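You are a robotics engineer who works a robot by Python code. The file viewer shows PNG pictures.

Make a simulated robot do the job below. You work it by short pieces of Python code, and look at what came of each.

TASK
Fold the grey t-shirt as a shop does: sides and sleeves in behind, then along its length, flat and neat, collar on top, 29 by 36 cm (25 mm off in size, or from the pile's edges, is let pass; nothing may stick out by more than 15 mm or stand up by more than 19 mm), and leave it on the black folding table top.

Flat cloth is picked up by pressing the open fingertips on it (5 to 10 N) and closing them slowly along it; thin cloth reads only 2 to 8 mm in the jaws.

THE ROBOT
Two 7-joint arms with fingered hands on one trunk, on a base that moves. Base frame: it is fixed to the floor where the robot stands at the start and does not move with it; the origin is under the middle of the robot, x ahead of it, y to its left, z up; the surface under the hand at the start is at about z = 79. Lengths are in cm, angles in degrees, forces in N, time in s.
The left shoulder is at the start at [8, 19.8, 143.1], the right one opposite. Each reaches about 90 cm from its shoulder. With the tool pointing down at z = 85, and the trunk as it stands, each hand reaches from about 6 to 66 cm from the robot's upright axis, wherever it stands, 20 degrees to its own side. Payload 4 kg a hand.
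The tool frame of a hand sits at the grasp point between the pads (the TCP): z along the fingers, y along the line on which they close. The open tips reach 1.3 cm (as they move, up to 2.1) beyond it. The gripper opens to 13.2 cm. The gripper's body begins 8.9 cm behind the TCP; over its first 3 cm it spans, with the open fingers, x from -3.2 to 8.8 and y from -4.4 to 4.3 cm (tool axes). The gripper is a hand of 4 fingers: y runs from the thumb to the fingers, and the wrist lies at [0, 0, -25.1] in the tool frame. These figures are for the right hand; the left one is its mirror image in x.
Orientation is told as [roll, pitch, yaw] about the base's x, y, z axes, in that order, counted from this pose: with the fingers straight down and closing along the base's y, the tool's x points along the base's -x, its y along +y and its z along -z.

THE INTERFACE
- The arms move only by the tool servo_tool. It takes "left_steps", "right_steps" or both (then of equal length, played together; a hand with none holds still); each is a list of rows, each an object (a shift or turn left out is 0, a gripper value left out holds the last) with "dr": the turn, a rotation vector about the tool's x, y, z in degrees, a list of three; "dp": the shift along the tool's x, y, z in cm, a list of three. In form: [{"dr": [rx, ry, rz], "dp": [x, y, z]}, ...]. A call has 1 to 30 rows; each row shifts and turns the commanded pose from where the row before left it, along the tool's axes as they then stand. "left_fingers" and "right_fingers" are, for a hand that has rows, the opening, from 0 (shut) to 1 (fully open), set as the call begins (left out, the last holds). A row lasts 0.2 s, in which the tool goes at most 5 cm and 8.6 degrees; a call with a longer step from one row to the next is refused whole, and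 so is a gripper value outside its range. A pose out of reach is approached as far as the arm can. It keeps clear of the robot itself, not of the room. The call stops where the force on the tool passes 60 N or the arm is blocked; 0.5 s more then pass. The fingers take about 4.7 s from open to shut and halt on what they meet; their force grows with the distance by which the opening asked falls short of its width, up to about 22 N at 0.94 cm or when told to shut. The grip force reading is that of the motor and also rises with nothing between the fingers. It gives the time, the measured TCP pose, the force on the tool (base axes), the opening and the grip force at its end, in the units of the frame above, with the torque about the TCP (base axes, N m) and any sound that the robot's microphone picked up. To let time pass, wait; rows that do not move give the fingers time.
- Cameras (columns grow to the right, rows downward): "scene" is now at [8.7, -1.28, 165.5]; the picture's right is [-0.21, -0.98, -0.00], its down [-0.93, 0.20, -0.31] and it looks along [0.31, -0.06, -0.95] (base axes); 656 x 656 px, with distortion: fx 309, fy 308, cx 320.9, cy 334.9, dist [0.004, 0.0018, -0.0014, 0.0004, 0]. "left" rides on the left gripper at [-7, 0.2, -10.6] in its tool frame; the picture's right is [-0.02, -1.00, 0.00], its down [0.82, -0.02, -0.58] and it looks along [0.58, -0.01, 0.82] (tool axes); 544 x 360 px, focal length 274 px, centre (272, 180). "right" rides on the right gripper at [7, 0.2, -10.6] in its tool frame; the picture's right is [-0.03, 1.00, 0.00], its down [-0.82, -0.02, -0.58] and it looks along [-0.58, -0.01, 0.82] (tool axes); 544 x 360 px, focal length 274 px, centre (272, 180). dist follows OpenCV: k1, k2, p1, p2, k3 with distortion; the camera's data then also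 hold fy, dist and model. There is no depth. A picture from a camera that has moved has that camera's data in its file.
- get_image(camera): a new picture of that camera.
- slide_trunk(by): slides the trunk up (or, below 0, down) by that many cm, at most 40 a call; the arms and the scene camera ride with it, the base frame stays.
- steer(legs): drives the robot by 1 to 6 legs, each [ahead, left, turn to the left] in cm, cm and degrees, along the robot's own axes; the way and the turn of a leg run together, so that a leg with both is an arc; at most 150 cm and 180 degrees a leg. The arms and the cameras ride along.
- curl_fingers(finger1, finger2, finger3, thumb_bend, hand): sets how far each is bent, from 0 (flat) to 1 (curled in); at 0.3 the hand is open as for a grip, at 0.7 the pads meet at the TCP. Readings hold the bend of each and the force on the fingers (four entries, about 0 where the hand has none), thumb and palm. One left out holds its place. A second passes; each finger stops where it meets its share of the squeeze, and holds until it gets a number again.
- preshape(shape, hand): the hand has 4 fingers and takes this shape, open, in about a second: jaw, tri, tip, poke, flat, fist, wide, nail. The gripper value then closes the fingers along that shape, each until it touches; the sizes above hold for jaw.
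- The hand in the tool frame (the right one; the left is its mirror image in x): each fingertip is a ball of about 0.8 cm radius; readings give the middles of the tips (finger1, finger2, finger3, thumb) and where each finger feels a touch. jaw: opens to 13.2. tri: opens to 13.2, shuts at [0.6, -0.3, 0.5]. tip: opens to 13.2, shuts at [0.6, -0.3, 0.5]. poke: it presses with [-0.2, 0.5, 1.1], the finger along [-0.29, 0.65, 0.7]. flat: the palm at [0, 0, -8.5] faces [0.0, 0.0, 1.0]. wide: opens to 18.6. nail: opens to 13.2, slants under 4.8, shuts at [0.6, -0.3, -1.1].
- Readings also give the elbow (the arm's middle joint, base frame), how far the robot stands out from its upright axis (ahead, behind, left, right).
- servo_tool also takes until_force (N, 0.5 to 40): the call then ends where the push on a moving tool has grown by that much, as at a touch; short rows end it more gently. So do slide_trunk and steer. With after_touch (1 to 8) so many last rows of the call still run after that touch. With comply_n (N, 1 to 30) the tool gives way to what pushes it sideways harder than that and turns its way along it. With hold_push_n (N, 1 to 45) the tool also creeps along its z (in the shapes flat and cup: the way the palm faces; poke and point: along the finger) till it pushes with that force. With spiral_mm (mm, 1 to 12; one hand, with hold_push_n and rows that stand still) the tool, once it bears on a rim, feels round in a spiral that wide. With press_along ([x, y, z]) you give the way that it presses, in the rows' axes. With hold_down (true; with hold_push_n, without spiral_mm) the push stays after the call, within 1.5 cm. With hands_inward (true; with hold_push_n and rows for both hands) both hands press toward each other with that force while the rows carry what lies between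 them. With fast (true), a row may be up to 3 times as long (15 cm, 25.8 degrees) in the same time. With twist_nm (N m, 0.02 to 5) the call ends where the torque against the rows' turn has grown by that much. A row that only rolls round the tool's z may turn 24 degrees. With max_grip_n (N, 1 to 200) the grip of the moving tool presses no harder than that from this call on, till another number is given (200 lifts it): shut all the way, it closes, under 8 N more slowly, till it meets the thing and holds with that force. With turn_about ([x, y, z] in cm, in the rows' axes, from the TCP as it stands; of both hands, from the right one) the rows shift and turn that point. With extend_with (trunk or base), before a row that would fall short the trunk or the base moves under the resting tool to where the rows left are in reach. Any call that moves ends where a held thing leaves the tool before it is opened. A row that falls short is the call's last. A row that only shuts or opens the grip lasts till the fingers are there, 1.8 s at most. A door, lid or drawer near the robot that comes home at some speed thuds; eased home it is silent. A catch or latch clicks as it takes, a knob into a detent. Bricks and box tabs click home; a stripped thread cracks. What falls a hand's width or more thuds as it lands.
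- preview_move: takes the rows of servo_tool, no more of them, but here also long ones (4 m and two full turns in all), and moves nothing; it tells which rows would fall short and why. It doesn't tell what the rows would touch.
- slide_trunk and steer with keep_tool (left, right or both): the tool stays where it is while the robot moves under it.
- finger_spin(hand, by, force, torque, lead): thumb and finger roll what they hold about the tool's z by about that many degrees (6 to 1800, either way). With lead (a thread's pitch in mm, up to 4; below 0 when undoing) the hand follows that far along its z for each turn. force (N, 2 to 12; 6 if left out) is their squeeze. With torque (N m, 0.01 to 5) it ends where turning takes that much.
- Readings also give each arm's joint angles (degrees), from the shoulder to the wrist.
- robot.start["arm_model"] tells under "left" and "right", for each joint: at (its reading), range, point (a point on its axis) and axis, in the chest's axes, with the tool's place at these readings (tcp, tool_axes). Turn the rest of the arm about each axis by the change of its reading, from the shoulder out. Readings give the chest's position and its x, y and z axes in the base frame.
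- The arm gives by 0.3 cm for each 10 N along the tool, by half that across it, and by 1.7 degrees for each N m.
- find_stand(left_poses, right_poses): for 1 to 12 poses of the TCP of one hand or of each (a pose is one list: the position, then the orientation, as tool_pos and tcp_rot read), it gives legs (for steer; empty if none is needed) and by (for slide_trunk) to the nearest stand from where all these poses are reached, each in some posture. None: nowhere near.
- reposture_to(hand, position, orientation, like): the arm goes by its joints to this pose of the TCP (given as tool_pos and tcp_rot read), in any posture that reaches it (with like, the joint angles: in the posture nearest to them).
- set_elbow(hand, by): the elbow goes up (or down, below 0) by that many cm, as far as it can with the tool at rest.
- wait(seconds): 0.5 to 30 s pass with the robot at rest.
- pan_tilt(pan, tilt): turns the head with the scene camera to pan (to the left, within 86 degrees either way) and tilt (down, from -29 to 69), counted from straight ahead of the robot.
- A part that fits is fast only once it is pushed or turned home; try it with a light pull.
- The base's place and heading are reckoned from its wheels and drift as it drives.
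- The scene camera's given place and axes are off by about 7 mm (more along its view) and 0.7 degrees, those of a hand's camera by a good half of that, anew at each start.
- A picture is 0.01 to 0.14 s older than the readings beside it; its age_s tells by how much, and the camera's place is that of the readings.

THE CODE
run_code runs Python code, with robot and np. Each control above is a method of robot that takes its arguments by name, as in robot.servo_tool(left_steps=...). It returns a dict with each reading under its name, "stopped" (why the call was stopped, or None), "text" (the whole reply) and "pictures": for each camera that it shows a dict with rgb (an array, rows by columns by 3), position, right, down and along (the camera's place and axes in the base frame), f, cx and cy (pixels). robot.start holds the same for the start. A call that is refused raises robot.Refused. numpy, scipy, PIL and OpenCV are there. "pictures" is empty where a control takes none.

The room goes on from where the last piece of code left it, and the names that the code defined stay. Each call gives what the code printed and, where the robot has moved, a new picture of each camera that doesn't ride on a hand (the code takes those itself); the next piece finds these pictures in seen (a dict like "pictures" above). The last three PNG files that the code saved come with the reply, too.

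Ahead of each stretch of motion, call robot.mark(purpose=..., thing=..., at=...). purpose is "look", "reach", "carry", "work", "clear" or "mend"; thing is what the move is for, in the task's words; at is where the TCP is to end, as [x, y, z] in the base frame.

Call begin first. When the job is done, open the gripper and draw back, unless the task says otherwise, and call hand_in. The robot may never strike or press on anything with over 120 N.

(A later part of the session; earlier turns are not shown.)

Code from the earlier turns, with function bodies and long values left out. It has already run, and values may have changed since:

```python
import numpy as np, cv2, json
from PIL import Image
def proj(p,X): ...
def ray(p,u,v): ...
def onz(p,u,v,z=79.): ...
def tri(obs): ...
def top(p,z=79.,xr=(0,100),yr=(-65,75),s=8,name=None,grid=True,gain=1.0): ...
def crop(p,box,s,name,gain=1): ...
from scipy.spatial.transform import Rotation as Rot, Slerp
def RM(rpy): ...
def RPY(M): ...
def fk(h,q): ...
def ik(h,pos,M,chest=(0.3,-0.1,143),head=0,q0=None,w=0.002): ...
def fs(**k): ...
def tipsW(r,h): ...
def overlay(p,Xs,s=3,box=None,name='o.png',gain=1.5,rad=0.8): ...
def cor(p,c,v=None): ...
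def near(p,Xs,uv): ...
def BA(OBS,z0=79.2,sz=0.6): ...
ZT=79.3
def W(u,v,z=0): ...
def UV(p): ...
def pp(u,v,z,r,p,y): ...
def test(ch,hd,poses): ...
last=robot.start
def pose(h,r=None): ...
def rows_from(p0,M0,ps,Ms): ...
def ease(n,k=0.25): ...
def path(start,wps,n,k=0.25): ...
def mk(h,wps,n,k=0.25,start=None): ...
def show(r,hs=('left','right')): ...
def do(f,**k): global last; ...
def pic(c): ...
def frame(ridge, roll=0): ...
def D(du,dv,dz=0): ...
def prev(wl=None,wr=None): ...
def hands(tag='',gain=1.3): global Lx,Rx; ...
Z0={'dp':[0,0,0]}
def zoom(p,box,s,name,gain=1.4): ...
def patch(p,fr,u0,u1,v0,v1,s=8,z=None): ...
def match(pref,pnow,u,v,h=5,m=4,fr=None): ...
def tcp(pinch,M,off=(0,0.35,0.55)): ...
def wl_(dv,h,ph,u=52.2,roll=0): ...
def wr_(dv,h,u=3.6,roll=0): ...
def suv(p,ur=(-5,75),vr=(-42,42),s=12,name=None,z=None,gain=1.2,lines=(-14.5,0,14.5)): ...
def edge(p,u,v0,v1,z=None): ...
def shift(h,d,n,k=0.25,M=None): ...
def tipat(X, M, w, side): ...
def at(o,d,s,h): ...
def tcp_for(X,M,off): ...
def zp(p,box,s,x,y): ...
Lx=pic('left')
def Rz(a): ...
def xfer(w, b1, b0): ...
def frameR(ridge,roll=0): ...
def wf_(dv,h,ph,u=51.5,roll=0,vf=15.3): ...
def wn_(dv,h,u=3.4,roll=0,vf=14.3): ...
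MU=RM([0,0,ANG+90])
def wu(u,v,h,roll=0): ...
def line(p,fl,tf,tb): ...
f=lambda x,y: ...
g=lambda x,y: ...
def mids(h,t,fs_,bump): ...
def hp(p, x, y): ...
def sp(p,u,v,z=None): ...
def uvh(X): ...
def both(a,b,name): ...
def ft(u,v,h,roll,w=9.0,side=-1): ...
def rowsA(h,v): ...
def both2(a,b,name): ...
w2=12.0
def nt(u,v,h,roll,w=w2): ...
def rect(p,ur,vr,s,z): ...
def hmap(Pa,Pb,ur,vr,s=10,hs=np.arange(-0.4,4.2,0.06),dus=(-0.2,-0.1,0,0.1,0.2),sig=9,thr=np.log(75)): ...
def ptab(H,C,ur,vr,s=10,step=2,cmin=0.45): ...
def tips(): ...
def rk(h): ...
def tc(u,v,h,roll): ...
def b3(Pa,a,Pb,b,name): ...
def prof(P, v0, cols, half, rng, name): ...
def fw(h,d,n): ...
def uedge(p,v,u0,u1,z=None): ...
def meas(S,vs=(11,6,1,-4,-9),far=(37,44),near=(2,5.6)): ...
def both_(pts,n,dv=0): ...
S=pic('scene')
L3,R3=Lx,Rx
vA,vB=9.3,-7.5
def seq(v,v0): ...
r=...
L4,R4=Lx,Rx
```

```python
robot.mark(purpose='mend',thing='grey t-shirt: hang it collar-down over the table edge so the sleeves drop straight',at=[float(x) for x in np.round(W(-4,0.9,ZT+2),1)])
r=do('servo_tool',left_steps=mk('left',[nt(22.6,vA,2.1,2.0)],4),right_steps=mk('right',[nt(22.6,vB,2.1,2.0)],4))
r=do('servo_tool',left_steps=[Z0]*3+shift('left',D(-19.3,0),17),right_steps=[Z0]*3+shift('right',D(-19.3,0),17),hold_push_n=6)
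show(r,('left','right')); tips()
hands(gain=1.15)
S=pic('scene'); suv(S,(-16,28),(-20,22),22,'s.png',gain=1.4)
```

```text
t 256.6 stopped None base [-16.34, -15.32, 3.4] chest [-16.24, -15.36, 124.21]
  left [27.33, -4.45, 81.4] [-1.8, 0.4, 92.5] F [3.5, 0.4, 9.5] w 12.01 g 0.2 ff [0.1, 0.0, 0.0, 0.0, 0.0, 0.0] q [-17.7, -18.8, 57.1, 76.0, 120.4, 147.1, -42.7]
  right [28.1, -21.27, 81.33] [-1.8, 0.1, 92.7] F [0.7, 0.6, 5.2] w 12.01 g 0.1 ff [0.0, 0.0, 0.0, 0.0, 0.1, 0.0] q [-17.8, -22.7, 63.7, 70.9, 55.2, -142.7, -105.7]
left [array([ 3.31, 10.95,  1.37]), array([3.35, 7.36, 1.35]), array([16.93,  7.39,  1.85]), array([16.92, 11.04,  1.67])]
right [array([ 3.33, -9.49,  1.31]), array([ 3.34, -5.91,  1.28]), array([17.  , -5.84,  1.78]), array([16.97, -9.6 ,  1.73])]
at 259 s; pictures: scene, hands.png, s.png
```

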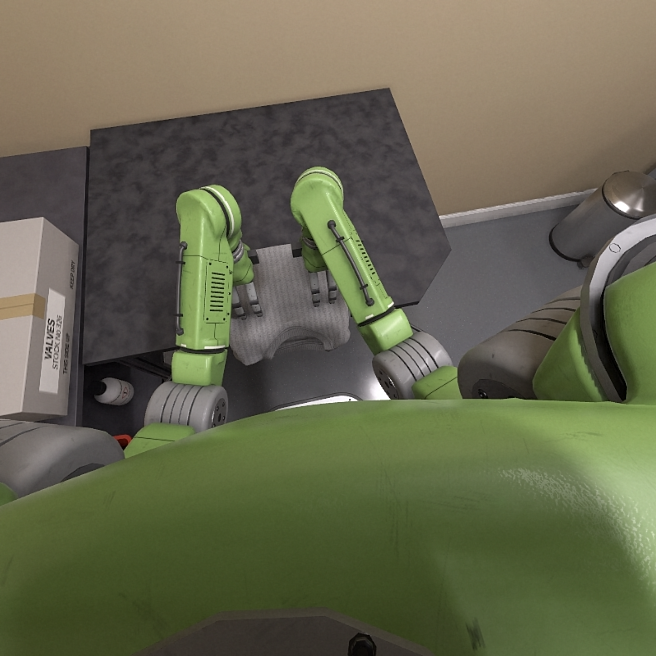

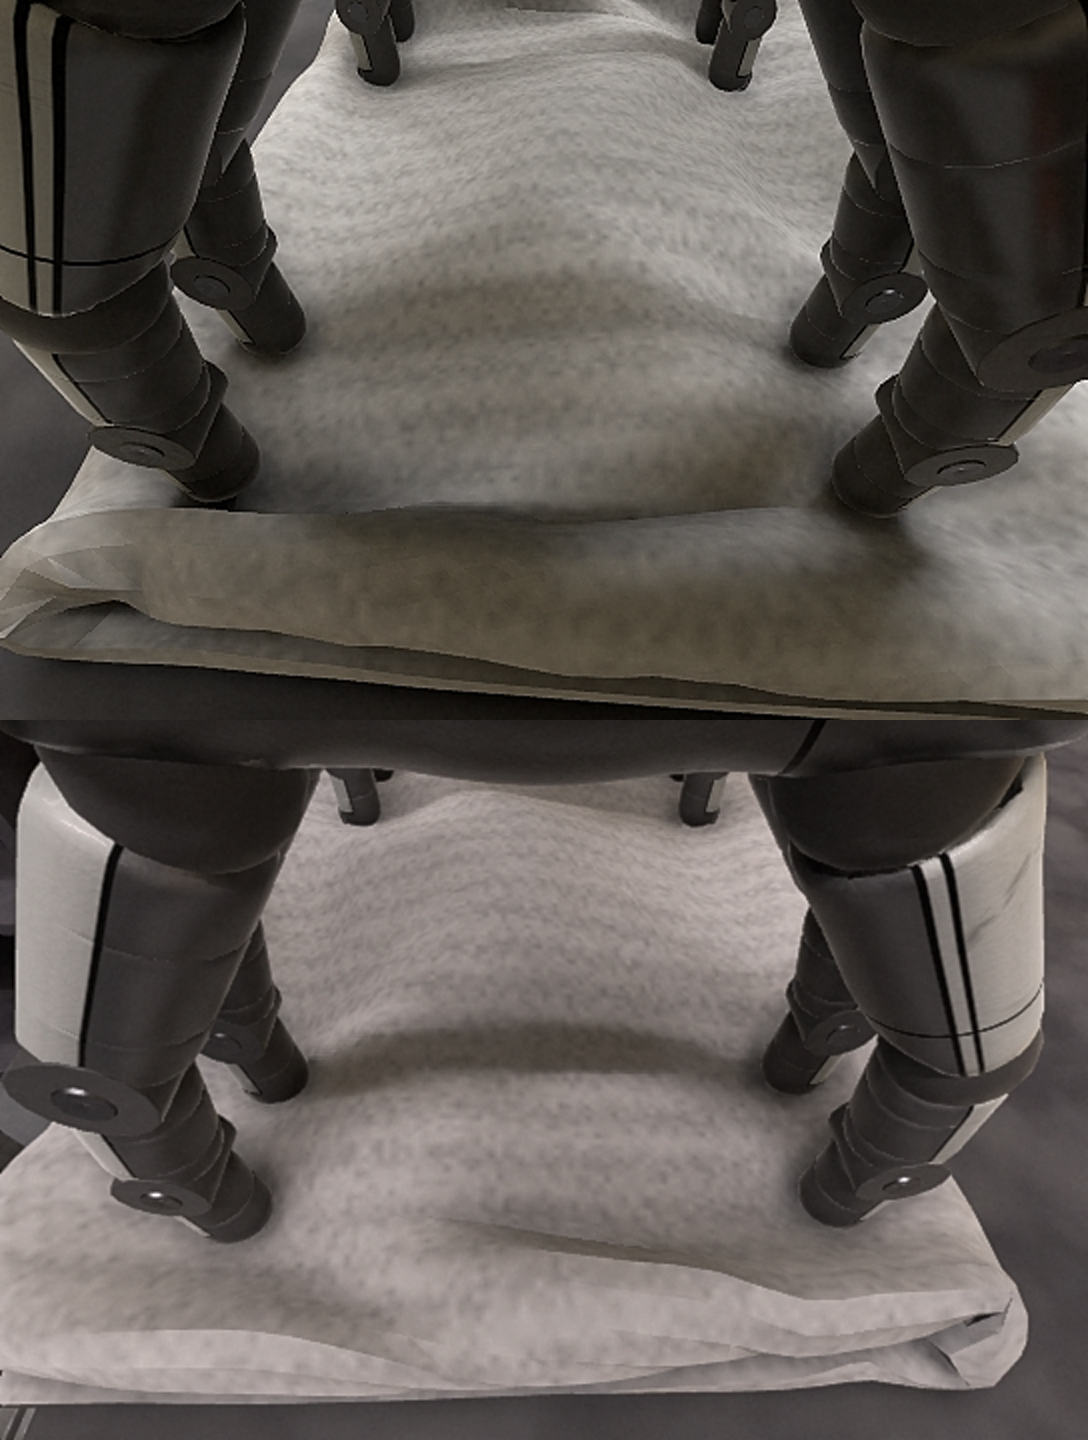

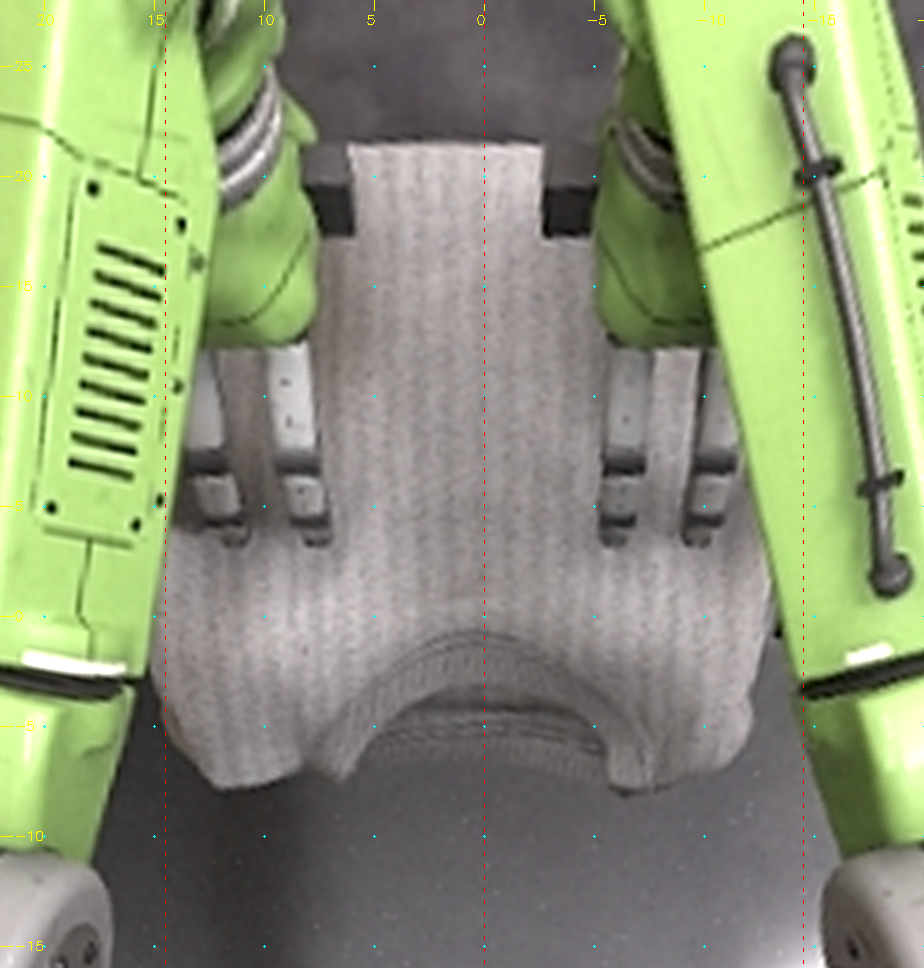

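```python
def rk2(h):
    p,M=pose(h); M2=Rot.from_rotvec(D(0,-1)*np.radians(-1.5)).as_matrix()@MU
    return mk(h,[(p,M2)],4)+mk(h,[(p+D(-13.8,0),M2)],13,start=(p,M2))
r=do('servo_tool',left_steps=rk2('left'),right_steps=rk2('right'),hold_push_n=7)
show(r,('left','right')); tips()
hands(gain=1.3)
S=pic('scene'); suv(S,(-24,16),(-20,22),22,'s.png',gain=1.5)
```

```text
t 263.4 stopped None base [-16.34, -15.32, 3.4] chest [-16.35, -15.37, 124.21]
  left [13.55, -5.06, 81.16] [0.6, -0.3, 92.6] F [1.5, 0.0, 5.9] w 11.97 g 0.1 ff [0.0, 0.0, 0.0, 0.0, 0.0, 0.0] q [-26.5, -45.4, 60.9, 98.4, 115.9, 152.7, -38.3]
  right [14.23, -21.87, 81.08] [0.4, -0.1, 92.6] F [1.6, -0.3, 5.7] w 11.89 g 0.0 ff [0.0, 0.0, 0.0, 0.0, 0.1, 0.1] q [-27.1, -53.2, 71.1, 91.8, 56.1, -142.5, -96.2]
left [array([-10.51,  10.93,   1.44]), array([-10.46,   7.34,   1.37]), array([3.26, 7.38, 1.35]), array([ 3.16, 11.09,  1.3 ])]
right [array([-10.57,  -9.47,   1.31]), array([-10.56,  -5.89,   1.3 ]), array([ 3.11, -5.85,  1.28]), array([ 3.05, -9.45,  1.29])]
at 264 s; pictures: scene, hands.png, s.png
```

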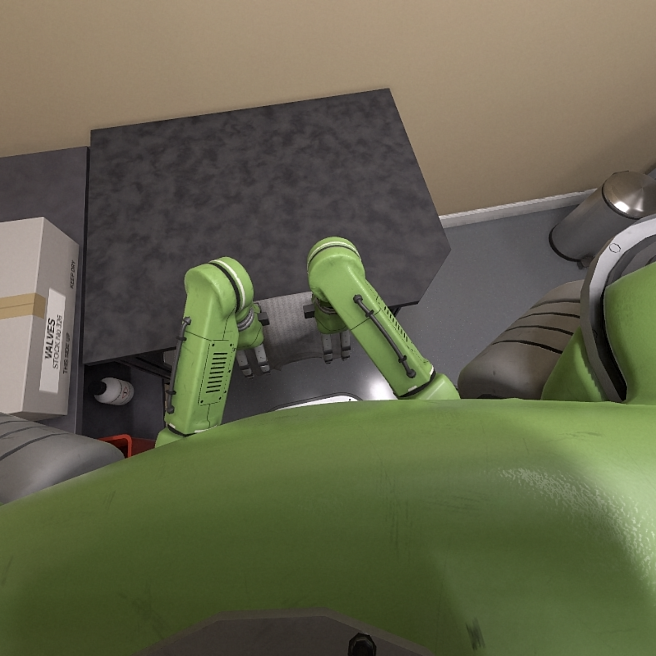

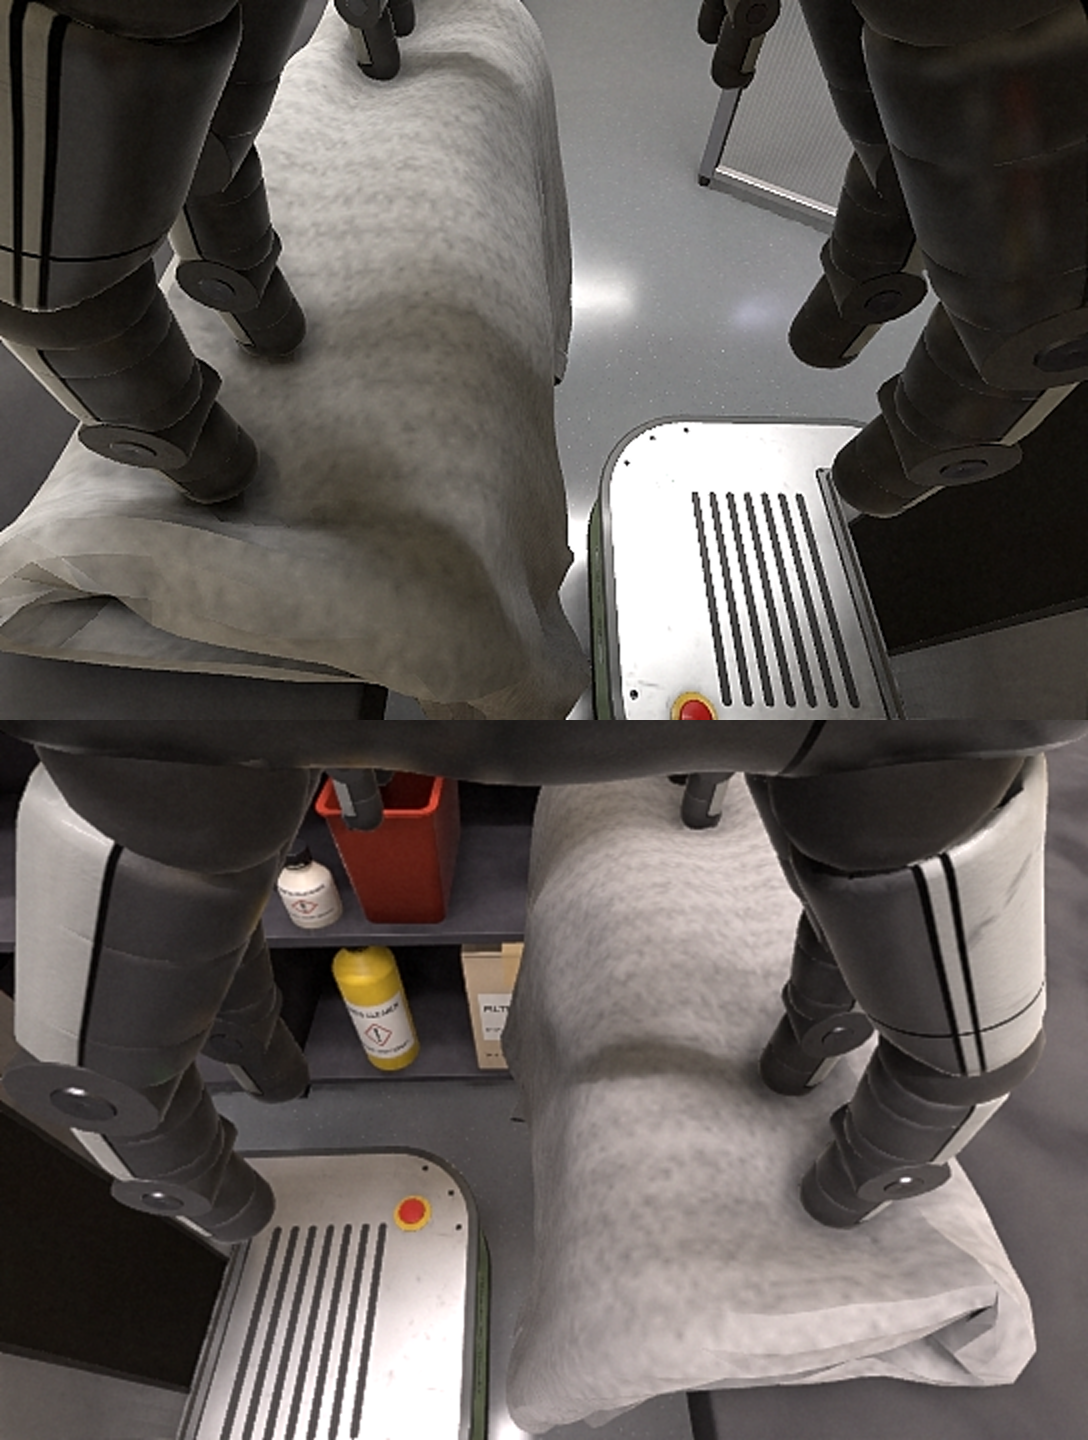

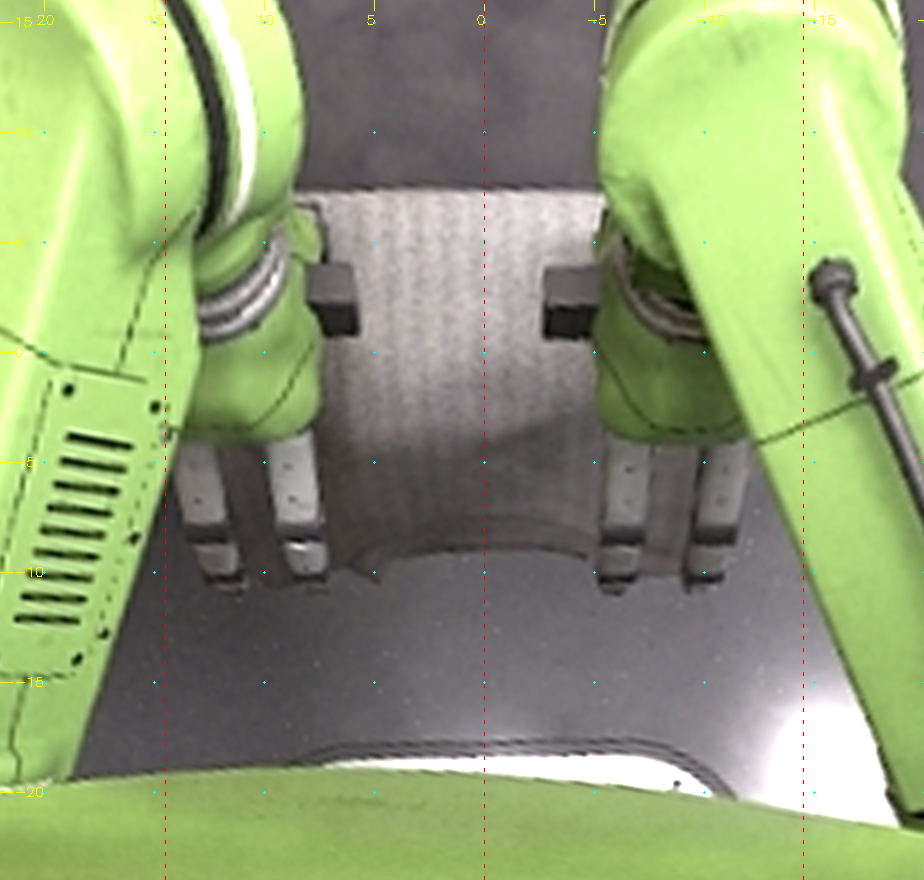

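```python
def rk3(h):
    p,M=pose(h); off=np.array([0,-6.8,0.6]); T=p+M@off+D(-1.4,0)
    M2=Rot.from_rotvec(D(0,-1)*np.radians(-6.5)).as_matrix()@MU
    p1=T-M@off; p2=T-M2@off
    return mk(h,[(p1,M)],2)+mk(h,[(p2,M2)],5,start=(p1,M)),(p2,M2)
(a,ea),(b,eb)=rk3('left'),rk3('right')
prev([ea,(ea[0]+D(18,0),ea[1]),(ea[0]+D(35,0),ea[1])],[eb,(eb[0]+D(18,0),eb[1]),(eb[0]+D(35,0),eb[1])])
```

```text
every row is in reach
left fingertips at the last pose, as now bent (base frame): [[40.3, -2.1, 81.4], [40.4, -5.7, 81.4], [53.9, -5.1, 79.7], [53.8, -1.5, 79.7]]
right fingertips at the last pose, as now bent (base frame): [[41.2, -22.5, 81.3], [41.0, -18.9, 81.3], [54.5, -18.4, 79.4], [54.7, -22.0, 79.5]]
at 264 s; pictures: scene
```

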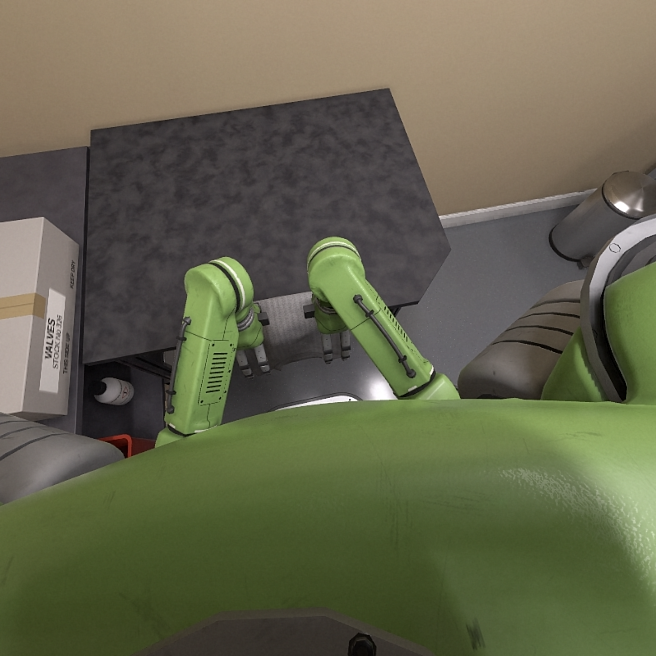

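```python
r=do('servo_tool',left_steps=a,right_steps=b,hold_push_n=7)
show(r,('left','right')); tips()
S=pic('scene'); suv(S,(-24,16),(-20,22),18,'s0.png',gain=1.5)
robot.mark(purpose='carry',thing='grey t-shirt: draw the folded pile back onto the black table top',at=[float(x) for x in np.round(W(30,0.9,ZT+2.7),1)])
r=do('servo_tool',left_steps=shift('left',D(35,0,0.4),30),right_steps=shift('right',D(35,0,0.4),30),hold_push_n=7)
show(r,('left','right')); tips()
hands(gain=1.15)
S=pic('scene'); suv(S,(-4,46),(-22,24),22,'s.png',gain=1.3)
```

```text
t 266.1 stopped None base [-16.34, -15.32, 3.4] chest [-16.44, -15.38, 124.22]
  left [12.18, -5.17, 81.7] [5.7, 0.1, 92.6] F [0.6, 0.7, 9.5] w 12.03 g 0.1 ff [0.0, 0.1, 0.1, 0.1, 0.1, 0.0] q [-25.5, -49.2, 69.6, 91.4, 112.7, 159.4, -44.2]
  right [12.94, -21.89, 81.73] [6.0, 0.1, 92.5] F [-0.7, 1.6, 10.2] w 11.99 g 0.1 ff [0.0, 0.1, 0.0, 0.0, 0.0, 0.0] q [-26.1, -56.0, 79.5, 84.3, 63.8, -149.0, -91.1]
left [array([-11.89,  10.88,   2.58]), array([-11.85,   7.29,   2.53]), array([1.73, 7.34, 1.21]), array([ 1.71, 11.03,  1.22])]
right [array([-11.88,  -9.42,   2.64]), array([-11.86,  -5.84,   2.61]), array([ 1.74, -5.83,  1.25]), array([ 1.67, -9.43,  1.29])]
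t 273.7 stopped None base [-16.34, -15.32, 3.4] chest [-16.26, -15.37, 124.21]
  left [47.35, -3.69, 81.78] [6.0, 0.1, 92.4] F [-1.9, -0.7, 7.6] w 12.03 g 0.1 ff [0.0, 0.1, 0.0, 0.1, 0.1, 0.0] q [-11.4, 49.4, 13.4, 30.2, 138.8, 122.6, -31.8]
  right [48.11, -20.42, 81.72] [6.3, 0.2, 92.6] F [-3.9, 0.2, 9.2] w 11.89 g 0.1 ff [0.0, 0.0, 0.0, 0.0, 0.0, 0.0] q [-10.6, 47.1, 19.0, 26.0, 42.9, -121.6, -126.7]
left [array([23.31, 10.85,  2.69]), array([23.34,  7.26,  2.64]), array([36.92,  7.26,  1.26]), array([36.8 , 10.89,  1.18])]
right [array([23.32, -9.5 ,  2.67]), array([23.34, -5.92,  2.64]), array([36.93, -5.88,  1.2 ]), array([36.83, -9.56,  1.25])]
at 274 s; pictures: scene, s0.png, hands.png, s.png
```

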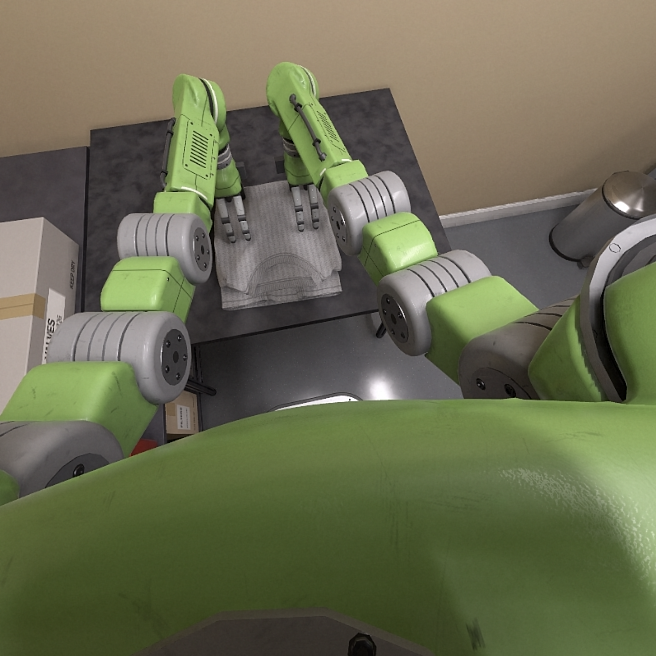

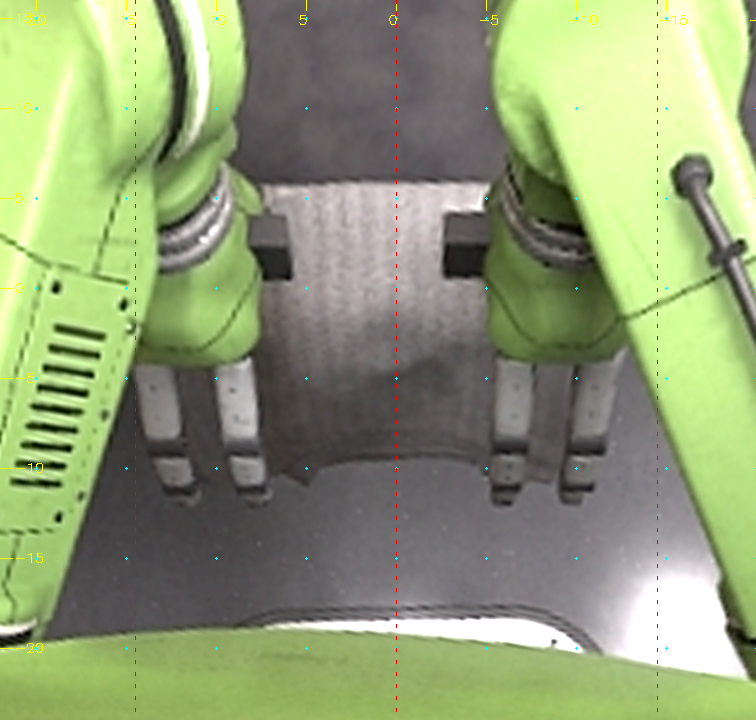

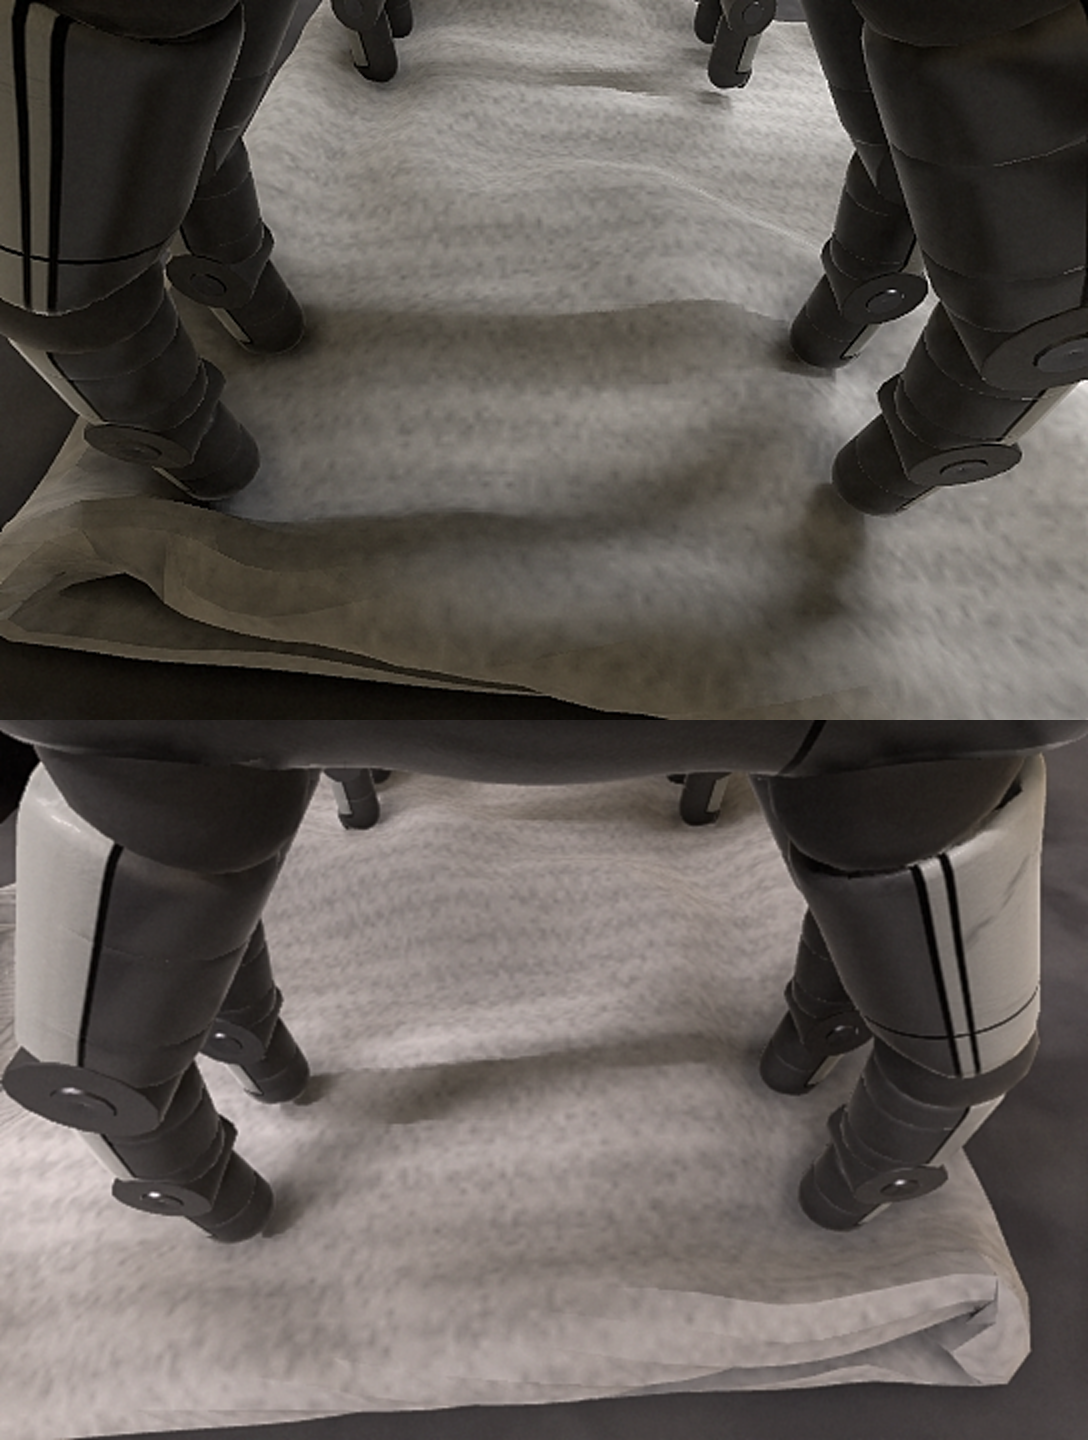

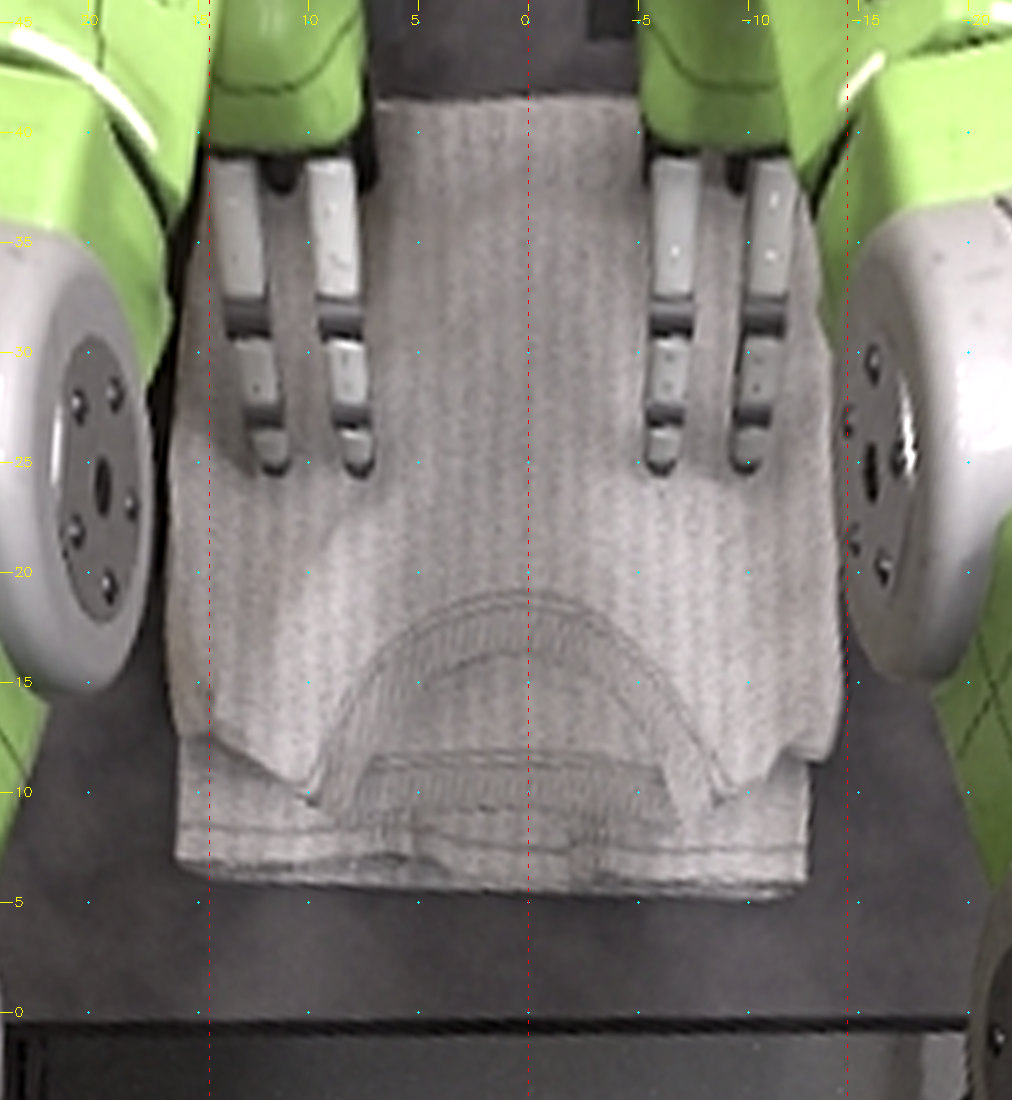

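```python
robot.mark(purpose='clear',thing='grey t-shirt: lift off the pile',at=[float(x) for x in np.round(W(11,0.9,ZT+9),1)])
r=do('servo_tool',left_steps=mk('left',[tc(30.1,9.1,5.5,-4),tc(29,10.0,9,6)],5),right_steps=mk('right',[tc(30.1,-7.7,5.5,-4),tc(29,-8.2,9,6)],5))
hands(gain=1.15); L1,R1=Lx,Rx; Image.open('hands.png').save('hands1.png')
r=do('servo_tool',left_steps=mk('left',[tc(11,12.5,9.5,17)],7),right_steps=mk('right',[tc(11,-10.7,9.5,17)],7))
show(r,('left','right'))
hands(gain=1.15); L2,R2=Lx,Rx
S=pic('scene'); suv(S,(-4,46),(-22,24),22,'s.png',gain=1.3); meas(S,near=(3,6.9))
prof(R1,14.2,range(160,350,12),0,(36,75),'left edge from R1')
prof(R2,14.2,range(246,400,12),0,(40,95),'left edge from R2')
prof(L1,-12.5,range(190,415,14),0,(28,62),'right edge from L1')
prof(L2,-12.5,range(134,350,14),0,(34,95),'right edge from L2')
```

```text
t 277.7 stopped None base [-16.34, -15.32, 3.4] chest [-16.19, -15.37, 124.21]
  left [28.12, -1.06, 88.73] [-17.1, 0.2, 92.4] F [0.2, 1.4, 0.8] w 12.07 g 0.2 ff [0.1, 0.1, 0.1, 0.1, 0.1, 0.0] q [-14.8, -28.0, 60.8, 94.4, 119.7, 143.0, -44.4]
  right [29.06, -24.36, 88.67] [-17.3, 0.3, 92.3] F [0.9, 1.1, 0.9] w 11.95 g 0.1 ff [0.0, 0.1, 0.1, 0.0, 0.0, 0.0] q [-16.0, -34.4, 69.3, 89.1, 46.3, -137.1, -113.6]
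fold(app) [42.0, 41.95, 41.85, 41.85, 41.95] hem [5.95, 5.75, 5.6, 5.4, 5.2] table [-0.25]
left edge from R1 [(18.2, 3.3), (19.5, 3.23), (20.7, 3.16), (22.0, 3.12), (23.3, 3.1), (24.6, 3.07), (26.0, 3.18), (27.3, 3.22), (28.6, 3.22), (30.0, 3.4), (31.3, 3.28), (32.7, 3.25), (34.1, 3.21), (35.5, 3.17), (36.9, 2.92), (38.3, 3.1)]
left edge from R2 [(11.1, 2.14), (12.3, 2.95), (13.8, 3.11), (15.4, 3.12), (16.9, 3.11), (18.6, 3.09), (20.3, 3.0), (22.0, 2.99), (23.7, 2.96), (25.5, 3.09), (27.3, 3.04), (29.1, 3.21), (31.1, 3.18)]
right edge from L1 [(38.3, 5.24), (37.5, 2.92), (36.0, 2.74), (34.4, 2.74), (32.8, 2.78), (31.3, 2.8), (29.7, 2.82), (28.2, 2.75), (26.7, 2.69), (25.2, 2.67), (23.7, 2.58), (22.2, 2.49), (20.7, 2.4), (19.2, 2.43), (17.8, 2.47), (16.3, 2.49), (14.9, 2.51)]
right edge from L2 [(33.3, 2.65), (31.0, 2.68), (28.8, 2.7), (26.8, 2.54), (24.7, 2.53), (22.8, 2.39), (20.9, 2.28), (19.0, 2.22), (17.1, 2.32), (15.2, 2.34), (13.5, 2.36), (11.8, 2.05), (10.4, 0.82), (8.6, 1.11), (7.0, 1.14), (5.4, 1.01)]
at 278 s; pictures: scene, hands1.png, hands.png, s.png
```

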